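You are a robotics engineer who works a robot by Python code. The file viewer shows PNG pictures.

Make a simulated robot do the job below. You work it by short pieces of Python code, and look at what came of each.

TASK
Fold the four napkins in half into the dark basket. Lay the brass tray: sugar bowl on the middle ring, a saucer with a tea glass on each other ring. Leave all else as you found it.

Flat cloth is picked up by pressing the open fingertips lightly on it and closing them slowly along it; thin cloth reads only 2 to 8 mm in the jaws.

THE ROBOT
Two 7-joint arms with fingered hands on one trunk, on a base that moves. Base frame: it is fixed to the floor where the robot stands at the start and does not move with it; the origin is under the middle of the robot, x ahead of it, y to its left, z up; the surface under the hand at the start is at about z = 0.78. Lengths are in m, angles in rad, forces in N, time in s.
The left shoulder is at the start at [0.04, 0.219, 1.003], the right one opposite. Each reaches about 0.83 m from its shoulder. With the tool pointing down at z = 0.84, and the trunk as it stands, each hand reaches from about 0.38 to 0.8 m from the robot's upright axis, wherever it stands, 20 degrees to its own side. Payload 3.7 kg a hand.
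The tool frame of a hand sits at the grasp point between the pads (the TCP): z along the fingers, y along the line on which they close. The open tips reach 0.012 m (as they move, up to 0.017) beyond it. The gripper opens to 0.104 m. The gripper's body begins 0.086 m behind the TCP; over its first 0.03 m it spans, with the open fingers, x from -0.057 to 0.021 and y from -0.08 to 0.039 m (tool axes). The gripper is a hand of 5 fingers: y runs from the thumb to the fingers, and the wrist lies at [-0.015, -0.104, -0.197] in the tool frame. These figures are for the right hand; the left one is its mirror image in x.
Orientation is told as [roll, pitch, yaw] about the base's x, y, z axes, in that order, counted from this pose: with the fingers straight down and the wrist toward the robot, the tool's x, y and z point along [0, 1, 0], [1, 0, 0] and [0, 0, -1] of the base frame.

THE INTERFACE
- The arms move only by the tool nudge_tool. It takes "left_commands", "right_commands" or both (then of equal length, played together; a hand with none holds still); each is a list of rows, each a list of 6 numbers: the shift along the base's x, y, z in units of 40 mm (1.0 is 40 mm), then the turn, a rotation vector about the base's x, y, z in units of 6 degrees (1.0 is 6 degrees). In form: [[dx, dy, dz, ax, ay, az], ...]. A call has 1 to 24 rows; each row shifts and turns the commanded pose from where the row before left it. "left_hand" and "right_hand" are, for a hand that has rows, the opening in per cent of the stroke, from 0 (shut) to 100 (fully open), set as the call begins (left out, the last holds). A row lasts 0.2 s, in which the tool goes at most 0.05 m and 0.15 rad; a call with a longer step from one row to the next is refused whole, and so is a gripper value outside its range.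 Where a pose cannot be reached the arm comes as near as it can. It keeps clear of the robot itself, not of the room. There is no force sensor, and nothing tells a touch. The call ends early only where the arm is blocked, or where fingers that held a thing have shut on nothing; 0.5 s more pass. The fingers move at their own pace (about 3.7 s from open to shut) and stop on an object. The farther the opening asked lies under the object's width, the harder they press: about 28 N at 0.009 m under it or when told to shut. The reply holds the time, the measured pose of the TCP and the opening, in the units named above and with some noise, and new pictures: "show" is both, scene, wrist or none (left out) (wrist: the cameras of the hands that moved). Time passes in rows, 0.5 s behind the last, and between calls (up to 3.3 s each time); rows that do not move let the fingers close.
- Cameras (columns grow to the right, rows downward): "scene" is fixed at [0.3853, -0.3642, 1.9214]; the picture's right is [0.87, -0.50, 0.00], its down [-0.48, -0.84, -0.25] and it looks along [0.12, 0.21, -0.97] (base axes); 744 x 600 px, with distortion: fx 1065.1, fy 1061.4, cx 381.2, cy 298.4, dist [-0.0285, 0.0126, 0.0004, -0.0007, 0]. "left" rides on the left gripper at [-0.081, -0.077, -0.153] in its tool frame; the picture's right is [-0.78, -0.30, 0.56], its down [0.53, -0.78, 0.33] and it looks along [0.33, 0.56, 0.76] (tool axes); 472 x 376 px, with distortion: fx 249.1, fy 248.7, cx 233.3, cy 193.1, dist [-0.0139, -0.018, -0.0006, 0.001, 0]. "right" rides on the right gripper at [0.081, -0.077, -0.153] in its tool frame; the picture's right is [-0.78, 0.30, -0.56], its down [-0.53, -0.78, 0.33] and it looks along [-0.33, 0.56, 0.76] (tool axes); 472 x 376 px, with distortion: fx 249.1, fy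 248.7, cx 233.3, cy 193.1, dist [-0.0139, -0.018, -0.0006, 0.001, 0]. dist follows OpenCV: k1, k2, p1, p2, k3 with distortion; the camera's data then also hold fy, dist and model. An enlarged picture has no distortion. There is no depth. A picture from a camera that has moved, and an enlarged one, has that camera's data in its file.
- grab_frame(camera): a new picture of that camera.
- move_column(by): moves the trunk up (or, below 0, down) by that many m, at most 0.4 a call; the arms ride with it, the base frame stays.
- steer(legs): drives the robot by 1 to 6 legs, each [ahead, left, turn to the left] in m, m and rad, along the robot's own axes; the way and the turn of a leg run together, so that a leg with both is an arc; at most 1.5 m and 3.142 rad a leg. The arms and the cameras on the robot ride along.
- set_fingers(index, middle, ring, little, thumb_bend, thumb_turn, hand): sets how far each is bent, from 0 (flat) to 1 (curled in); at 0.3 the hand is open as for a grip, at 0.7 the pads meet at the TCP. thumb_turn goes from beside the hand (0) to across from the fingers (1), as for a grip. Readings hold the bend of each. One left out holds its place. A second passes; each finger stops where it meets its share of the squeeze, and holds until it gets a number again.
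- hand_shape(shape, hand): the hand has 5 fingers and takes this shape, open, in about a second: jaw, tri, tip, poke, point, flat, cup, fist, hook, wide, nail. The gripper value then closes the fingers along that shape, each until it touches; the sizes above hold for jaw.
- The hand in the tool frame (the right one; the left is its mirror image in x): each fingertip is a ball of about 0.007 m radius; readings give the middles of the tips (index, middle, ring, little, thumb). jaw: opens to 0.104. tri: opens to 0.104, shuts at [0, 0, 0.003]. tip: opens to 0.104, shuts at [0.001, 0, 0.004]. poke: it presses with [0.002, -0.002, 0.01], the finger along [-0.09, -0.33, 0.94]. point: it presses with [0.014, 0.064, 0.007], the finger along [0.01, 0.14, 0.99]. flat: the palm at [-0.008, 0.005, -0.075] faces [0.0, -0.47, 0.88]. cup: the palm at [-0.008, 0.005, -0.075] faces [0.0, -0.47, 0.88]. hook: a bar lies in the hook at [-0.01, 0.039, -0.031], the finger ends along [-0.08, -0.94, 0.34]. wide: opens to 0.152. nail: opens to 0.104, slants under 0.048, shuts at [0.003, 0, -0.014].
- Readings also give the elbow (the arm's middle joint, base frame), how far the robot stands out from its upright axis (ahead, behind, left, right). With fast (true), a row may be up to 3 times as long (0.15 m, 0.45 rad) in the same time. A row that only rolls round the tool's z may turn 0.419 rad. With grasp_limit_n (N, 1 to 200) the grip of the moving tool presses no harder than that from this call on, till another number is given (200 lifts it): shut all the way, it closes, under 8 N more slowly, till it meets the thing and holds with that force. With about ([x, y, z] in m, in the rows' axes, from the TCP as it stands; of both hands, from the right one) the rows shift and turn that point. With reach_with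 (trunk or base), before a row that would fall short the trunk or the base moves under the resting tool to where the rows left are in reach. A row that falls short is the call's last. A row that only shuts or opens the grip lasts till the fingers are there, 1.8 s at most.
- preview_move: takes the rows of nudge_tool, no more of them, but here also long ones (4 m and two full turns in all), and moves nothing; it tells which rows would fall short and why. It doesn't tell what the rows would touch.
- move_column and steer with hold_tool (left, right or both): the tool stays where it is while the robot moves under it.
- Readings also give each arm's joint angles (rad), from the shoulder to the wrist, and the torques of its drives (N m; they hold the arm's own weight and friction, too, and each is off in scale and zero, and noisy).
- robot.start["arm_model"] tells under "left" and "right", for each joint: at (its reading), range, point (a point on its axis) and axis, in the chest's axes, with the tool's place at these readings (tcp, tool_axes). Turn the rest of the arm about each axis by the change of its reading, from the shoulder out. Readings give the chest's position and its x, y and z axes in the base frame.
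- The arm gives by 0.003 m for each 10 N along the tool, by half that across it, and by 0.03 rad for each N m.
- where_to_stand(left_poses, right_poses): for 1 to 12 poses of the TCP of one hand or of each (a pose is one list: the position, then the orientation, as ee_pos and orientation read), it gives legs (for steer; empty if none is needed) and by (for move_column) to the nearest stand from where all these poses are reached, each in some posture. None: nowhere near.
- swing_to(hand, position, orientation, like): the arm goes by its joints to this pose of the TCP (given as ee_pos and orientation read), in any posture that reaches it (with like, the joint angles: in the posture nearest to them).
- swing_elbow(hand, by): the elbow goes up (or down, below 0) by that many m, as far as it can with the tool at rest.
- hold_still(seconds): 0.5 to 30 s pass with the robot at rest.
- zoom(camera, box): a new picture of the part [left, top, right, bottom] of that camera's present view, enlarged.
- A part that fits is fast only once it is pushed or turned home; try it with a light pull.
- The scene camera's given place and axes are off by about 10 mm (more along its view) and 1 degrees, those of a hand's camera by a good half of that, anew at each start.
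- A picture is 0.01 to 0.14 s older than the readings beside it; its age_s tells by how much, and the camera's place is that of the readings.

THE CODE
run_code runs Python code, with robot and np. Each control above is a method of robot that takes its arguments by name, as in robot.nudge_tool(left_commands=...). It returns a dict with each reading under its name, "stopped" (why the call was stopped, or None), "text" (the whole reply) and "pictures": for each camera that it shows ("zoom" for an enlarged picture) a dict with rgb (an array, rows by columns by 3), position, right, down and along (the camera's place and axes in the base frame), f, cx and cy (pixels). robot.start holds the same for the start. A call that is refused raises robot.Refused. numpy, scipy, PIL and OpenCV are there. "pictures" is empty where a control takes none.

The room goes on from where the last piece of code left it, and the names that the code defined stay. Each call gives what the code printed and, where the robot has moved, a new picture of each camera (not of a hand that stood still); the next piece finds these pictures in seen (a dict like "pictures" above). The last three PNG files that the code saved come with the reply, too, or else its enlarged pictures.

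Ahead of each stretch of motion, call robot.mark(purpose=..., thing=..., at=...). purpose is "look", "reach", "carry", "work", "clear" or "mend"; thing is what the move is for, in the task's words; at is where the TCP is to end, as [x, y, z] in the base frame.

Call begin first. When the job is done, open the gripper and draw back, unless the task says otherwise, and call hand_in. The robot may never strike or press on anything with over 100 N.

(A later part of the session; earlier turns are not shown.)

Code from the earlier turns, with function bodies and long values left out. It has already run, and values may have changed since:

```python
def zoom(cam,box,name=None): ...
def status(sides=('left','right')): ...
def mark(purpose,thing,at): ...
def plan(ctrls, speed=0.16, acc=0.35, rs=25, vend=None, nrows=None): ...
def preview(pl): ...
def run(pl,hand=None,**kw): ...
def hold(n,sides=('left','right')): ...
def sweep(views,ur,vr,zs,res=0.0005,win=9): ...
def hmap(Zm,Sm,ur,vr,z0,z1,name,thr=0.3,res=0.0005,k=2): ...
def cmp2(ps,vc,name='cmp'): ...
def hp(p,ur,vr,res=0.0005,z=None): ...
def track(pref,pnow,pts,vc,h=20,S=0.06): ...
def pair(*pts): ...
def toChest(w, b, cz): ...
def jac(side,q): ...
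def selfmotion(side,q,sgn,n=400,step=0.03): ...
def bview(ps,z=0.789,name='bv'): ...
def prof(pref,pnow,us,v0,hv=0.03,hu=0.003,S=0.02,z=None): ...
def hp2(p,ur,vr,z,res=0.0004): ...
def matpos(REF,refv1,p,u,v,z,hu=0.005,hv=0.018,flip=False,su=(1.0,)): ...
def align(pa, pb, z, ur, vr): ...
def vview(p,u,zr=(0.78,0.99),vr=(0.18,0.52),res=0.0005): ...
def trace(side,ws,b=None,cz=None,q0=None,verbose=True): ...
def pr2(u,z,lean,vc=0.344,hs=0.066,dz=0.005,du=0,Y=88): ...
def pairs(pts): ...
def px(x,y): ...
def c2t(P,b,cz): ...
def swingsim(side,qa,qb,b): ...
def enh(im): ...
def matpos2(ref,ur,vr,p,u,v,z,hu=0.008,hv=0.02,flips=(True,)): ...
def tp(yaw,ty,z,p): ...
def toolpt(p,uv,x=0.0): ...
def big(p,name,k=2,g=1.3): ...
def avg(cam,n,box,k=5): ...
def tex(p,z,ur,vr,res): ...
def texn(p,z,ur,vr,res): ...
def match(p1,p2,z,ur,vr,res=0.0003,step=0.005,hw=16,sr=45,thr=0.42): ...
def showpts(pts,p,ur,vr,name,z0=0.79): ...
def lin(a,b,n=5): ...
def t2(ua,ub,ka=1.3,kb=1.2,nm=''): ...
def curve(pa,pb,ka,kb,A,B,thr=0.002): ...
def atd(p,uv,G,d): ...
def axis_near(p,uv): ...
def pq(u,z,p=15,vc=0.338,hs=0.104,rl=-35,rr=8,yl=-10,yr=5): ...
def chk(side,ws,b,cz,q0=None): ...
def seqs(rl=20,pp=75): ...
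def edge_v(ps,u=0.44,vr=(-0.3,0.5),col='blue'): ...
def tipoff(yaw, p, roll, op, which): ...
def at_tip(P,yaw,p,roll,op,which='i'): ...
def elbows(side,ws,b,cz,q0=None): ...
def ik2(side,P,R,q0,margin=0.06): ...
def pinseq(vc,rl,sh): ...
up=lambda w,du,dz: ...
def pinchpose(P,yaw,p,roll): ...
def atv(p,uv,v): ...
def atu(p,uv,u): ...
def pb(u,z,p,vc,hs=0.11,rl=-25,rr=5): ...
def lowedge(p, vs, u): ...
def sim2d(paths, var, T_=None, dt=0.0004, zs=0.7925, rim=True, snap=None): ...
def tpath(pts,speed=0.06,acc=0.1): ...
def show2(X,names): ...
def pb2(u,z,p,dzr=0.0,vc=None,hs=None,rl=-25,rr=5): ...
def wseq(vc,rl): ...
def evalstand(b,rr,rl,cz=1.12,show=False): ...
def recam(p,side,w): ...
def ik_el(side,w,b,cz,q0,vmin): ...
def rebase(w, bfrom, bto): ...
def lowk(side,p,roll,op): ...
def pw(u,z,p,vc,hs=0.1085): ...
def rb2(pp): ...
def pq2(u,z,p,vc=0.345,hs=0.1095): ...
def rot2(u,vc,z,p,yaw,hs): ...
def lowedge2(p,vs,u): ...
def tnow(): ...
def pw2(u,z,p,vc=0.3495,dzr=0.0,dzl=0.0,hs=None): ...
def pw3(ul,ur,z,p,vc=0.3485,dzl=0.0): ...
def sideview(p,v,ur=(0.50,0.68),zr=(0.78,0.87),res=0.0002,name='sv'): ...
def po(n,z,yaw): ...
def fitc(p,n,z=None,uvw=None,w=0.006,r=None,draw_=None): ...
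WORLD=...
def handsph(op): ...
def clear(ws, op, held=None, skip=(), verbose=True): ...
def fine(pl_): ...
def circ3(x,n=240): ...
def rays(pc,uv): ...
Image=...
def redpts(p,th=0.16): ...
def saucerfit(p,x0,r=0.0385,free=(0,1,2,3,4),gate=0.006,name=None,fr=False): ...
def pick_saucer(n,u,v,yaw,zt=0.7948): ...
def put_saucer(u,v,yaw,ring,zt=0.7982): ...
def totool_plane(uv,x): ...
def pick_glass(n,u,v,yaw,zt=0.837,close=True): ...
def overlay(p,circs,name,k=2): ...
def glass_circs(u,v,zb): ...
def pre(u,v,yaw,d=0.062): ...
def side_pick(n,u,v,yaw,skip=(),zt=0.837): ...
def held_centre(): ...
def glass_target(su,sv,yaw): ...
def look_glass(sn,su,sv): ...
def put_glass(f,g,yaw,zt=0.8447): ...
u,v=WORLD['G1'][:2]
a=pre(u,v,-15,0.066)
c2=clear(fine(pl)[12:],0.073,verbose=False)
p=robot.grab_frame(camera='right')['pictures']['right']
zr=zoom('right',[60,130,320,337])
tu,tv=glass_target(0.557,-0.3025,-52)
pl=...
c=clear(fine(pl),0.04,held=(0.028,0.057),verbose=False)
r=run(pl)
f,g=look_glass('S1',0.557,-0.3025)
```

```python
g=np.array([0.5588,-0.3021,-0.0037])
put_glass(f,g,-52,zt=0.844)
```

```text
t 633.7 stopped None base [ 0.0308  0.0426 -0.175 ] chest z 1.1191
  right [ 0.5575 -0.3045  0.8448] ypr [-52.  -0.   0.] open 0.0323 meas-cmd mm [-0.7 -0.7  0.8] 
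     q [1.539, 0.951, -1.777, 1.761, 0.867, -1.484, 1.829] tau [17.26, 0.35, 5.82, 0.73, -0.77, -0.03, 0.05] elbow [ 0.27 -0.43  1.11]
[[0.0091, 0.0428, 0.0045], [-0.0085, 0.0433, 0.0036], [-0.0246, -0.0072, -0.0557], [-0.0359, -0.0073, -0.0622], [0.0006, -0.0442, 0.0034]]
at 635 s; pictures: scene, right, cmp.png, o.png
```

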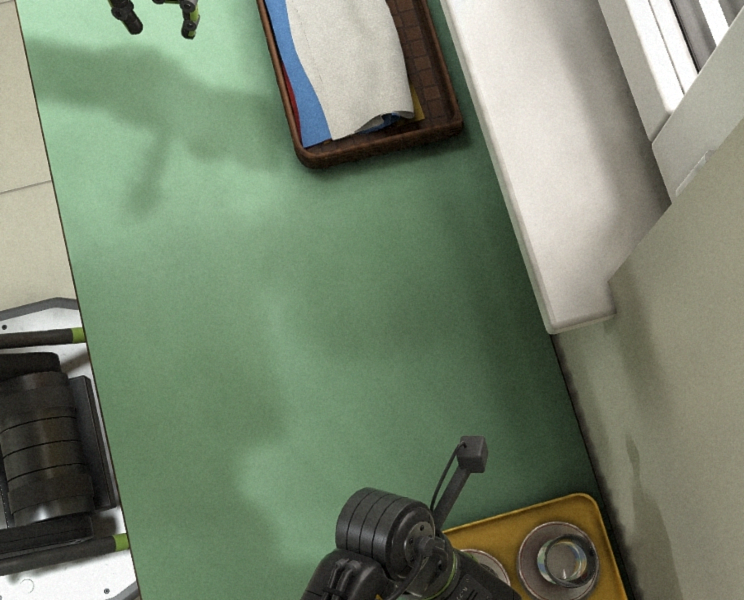

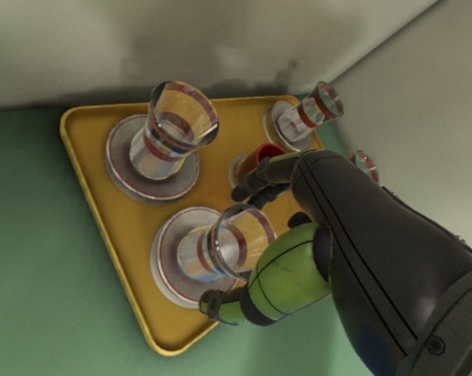

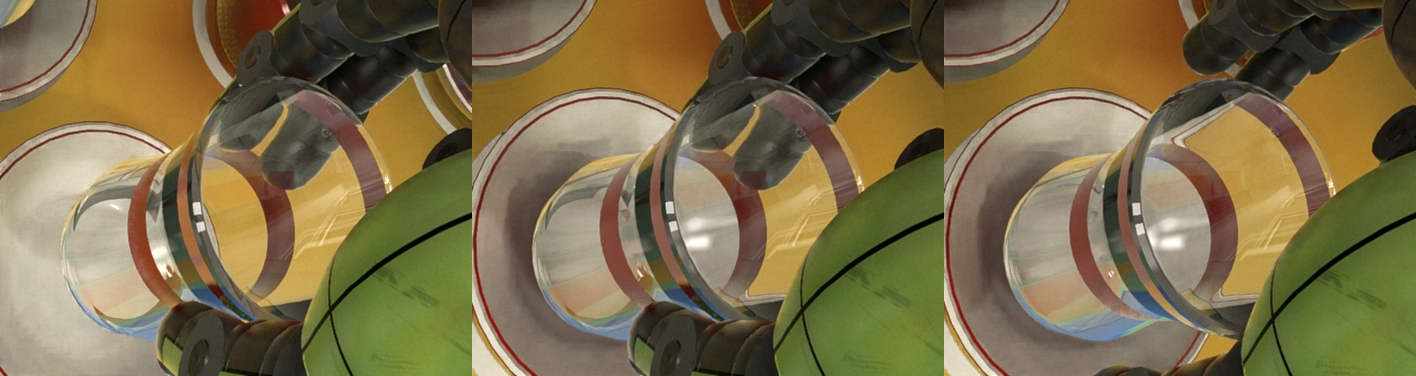

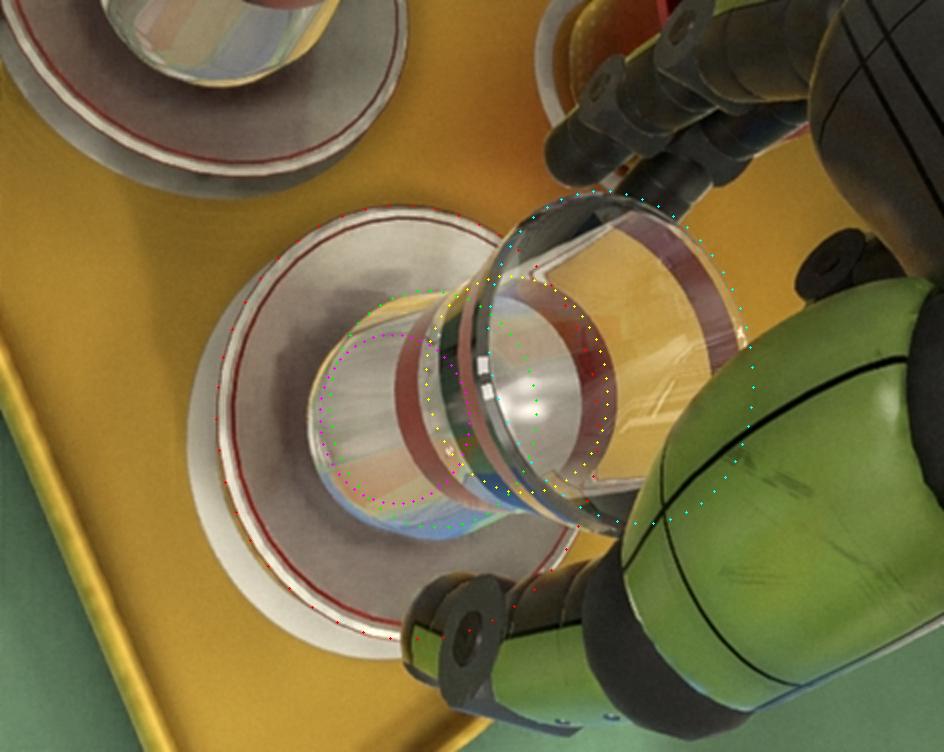

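```python
WORLD['G1']=(0.557,-0.3012,0.025,0.869)
mark('clear','tea glass',(0.43,-0.35,0.96))
pl=plan({'right':[(0.556,-0.302,0.875,-52,0,0),(0.555,-0.302,0.925,-52,0,0),(0.49,-0.325,0.955,-54,0,0),(0.43,-0.35,0.96,-56,0,0)]},speed=0.16,acc=0.28)
c=clear(fine(pl),0.073,verbose=False); print(len(pl['right']),c)
c2=clear(fine(pl)[12:],0.073,verbose=False); print(c2)
r=preview(pl); assert 'every row' in r['text'] and c[0][0]>=4 and c2[0][0]>=8
r=run(pl)
status(('right','left'))
p=robot.grab_frame(camera='right')['pictures']['right']; p['cam']='right'
big(p,'r',2,1.2)
zl=zoom('left',[320,5,460,117],'zl'); zl['cam']='left'
zs=zoom('scene',[230,0,490,210],'zs')
```

```text
10 [(5, 'G1', 0), (30, 'S1', 0), (33, 'G2', 0), (37, 'B', 0), (39, 'S2', 0)]
[(19, 'G1', 0), (43, 'G2', 0), (67, 'B', 0), (76, 'S1', 0), (81, 'S2', 0)]
preview rows 10 : every row is in reach
right fingertips at the last pose, as now bent (base frame): [[0.351, -0.485, 0.956], [0.334, -0.491, 0.956], [0.302, -0.449, 1.016], [0.291, -0.452, 1.022], [0.313, -0.406, 0.957]]
t 638.1 stopped None base [ 0.0308  0.0427 -0.175 ] chest z 1.1178
  right [ 0.4292 -0.3508  0.9598] ypr [-55.8  -0.    0. ] open 0.0728 meas-cmd mm [-0.8 -0.8 -0.2] 
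     q [1.772, 1.356, -1.641, 2.234, 1.047, -1.798, 1.754] tau [11.27, -2.27, 5.36, -0.48, -0.76, -0.05, 0.03] elbow [ 0.16 -0.49  1.13]
  left [0.399  0.3028 0.9706] ypr [-24.9  10.2 -24.8] open 0.0411 meas-cmd mm [-1.  -0.6  0.4] 
     q [0.466, 1.805, -0.585, 2.213, 2.241, -0.545, -0.173] tau [5.31, 9.95, 5.2, -0.63, 0.45, 0.7, 0.04] elbow [0.06 0.57 1.18]
at 638 s; pictures: scene, right, r.png, zl.png, zs.png
```

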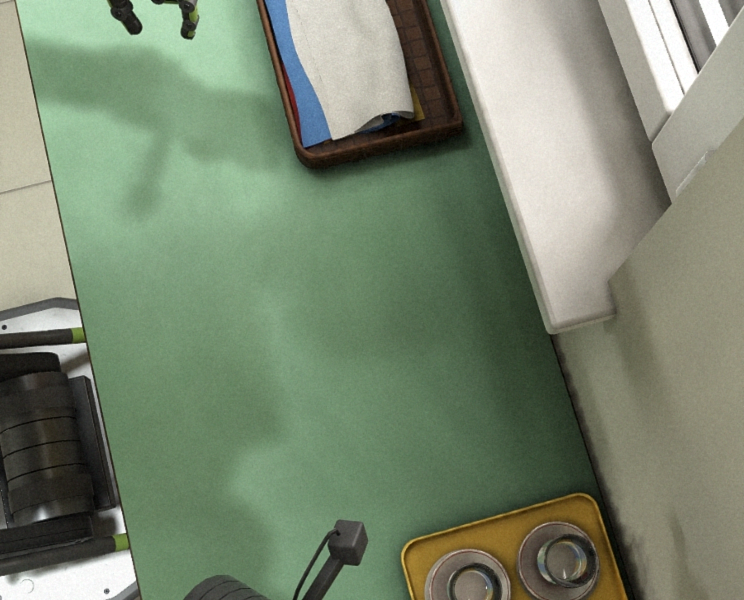

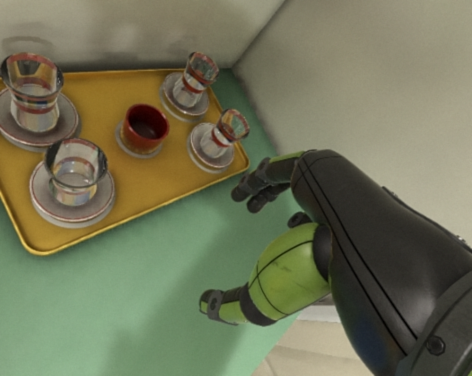

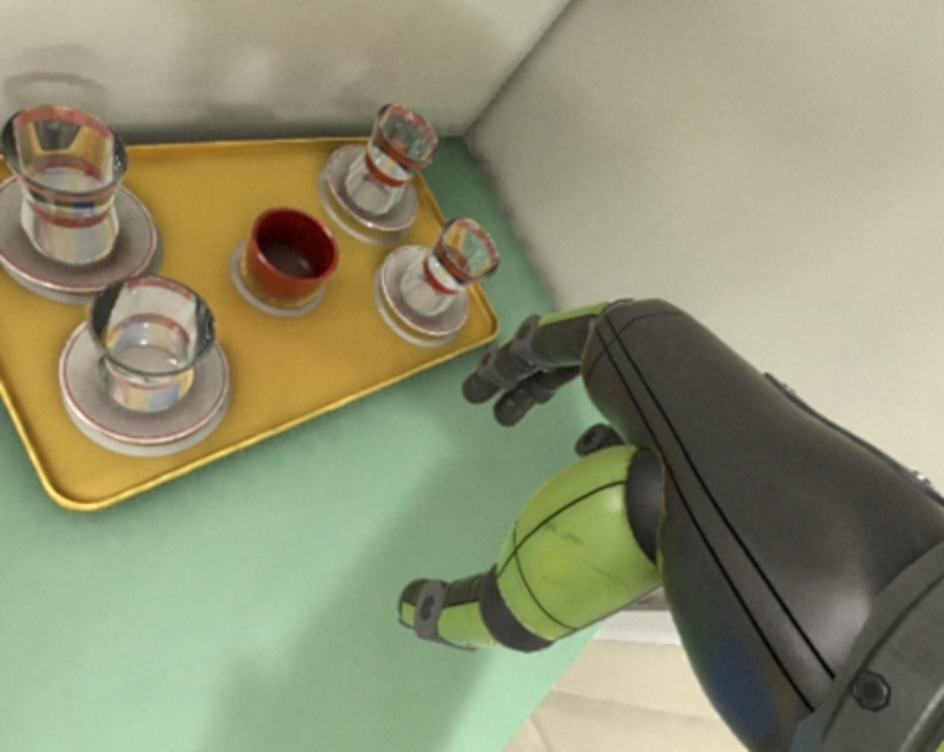

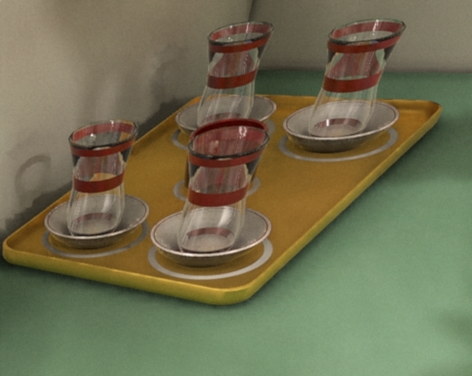

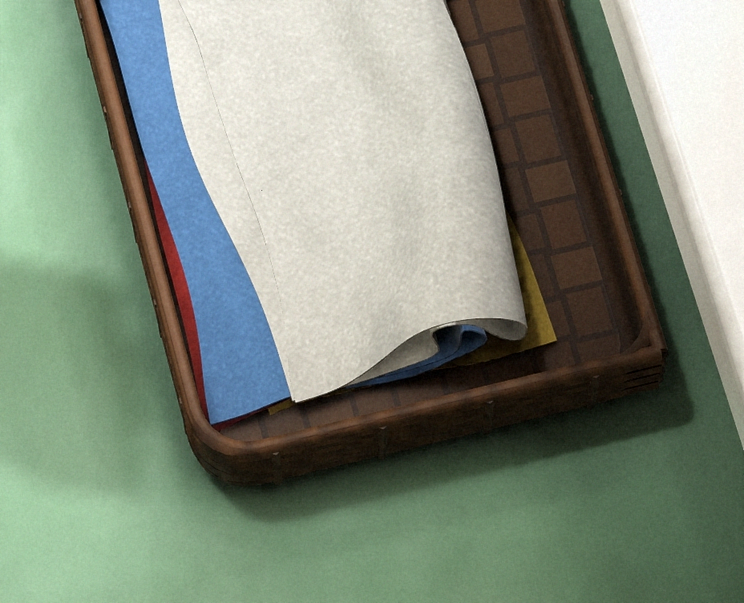

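```python
for n,uv in (('S1',(0.557,-0.302)),('S2',(0.653,-0.298)),('S3',(0.559,-0.517)),('S4',(0.658,-0.518))):
    try: print(n,fitc(p,n,z=0.8015,uvw=uv,w=0.004))
    except Exception as e: print(n,e)
print('B',fitc(p,'B',z=0.828,uvw=(0.6065,-0.4105),w=0.004))
zr=zoom('right',[0,40,270,265],'z')
pl_=robot.grab_frame(camera='left')['pictures']['left']; pl_['cam']='left'
big(pl_,'l',2,1.2)
Image.fromarray(robot.start['pictures']['scene']['rgb']).save('start.png')
```

```text
S1 [ 0.5568 -0.3014  0.0417 84.    ]
S2 [ 0.6527 -0.2981  0.0419 67.    ]
S3 [ 0.5571 -0.5147  0.0418 69.    ]
S4 [ 0.6565 -0.5161  0.0425 64.    ]
B [ 0.6032 -0.4085  0.0252 91.    ]
at 638 s; pictures: z.png, l.png, start.png
```

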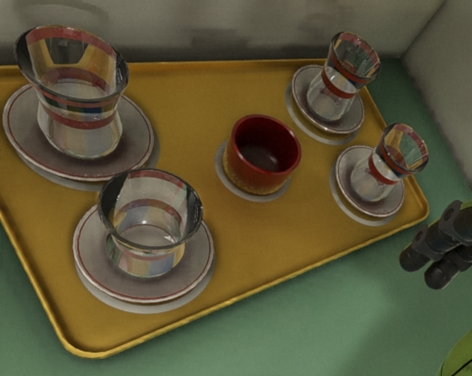

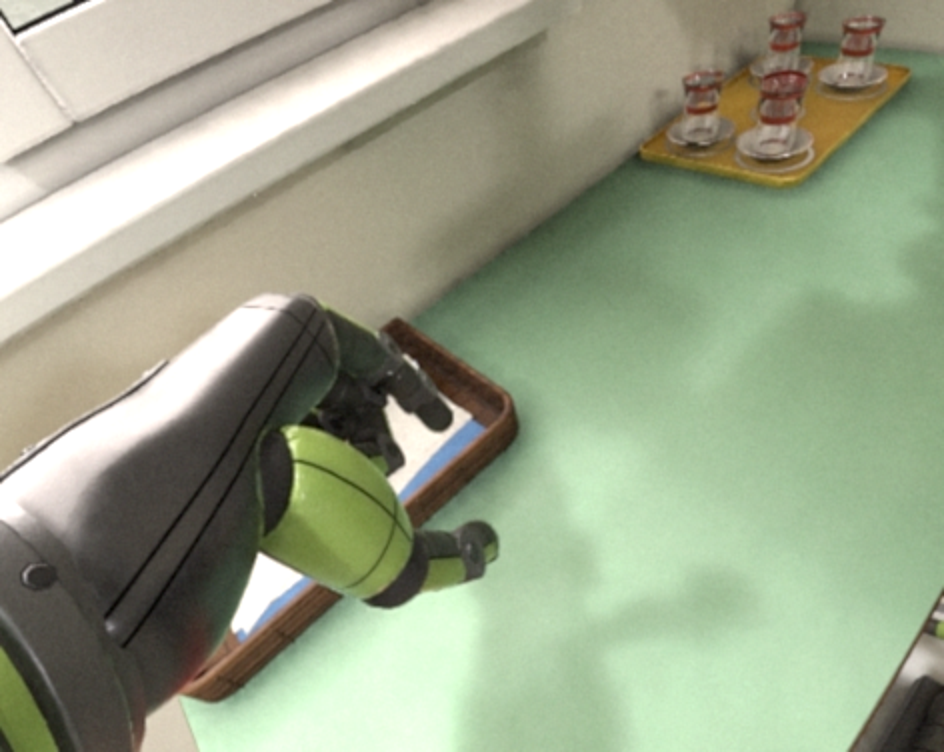

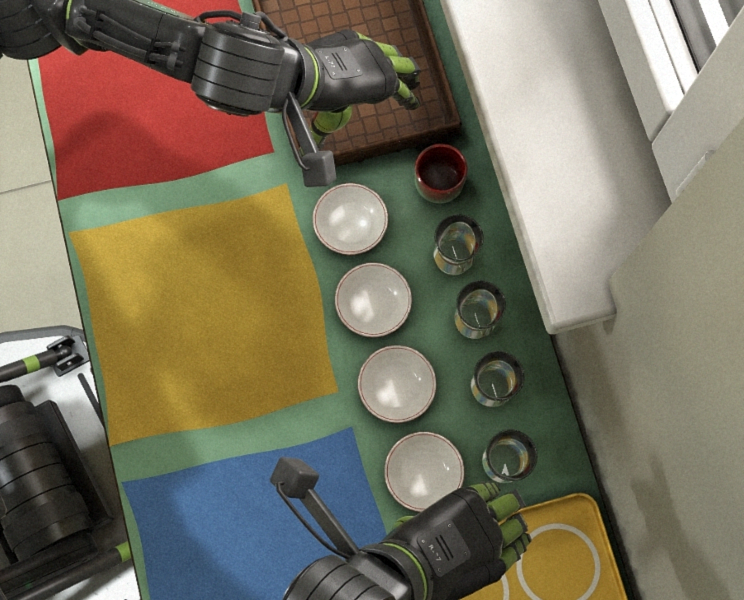

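Request:
hand_in()

```text
Handed in.
```

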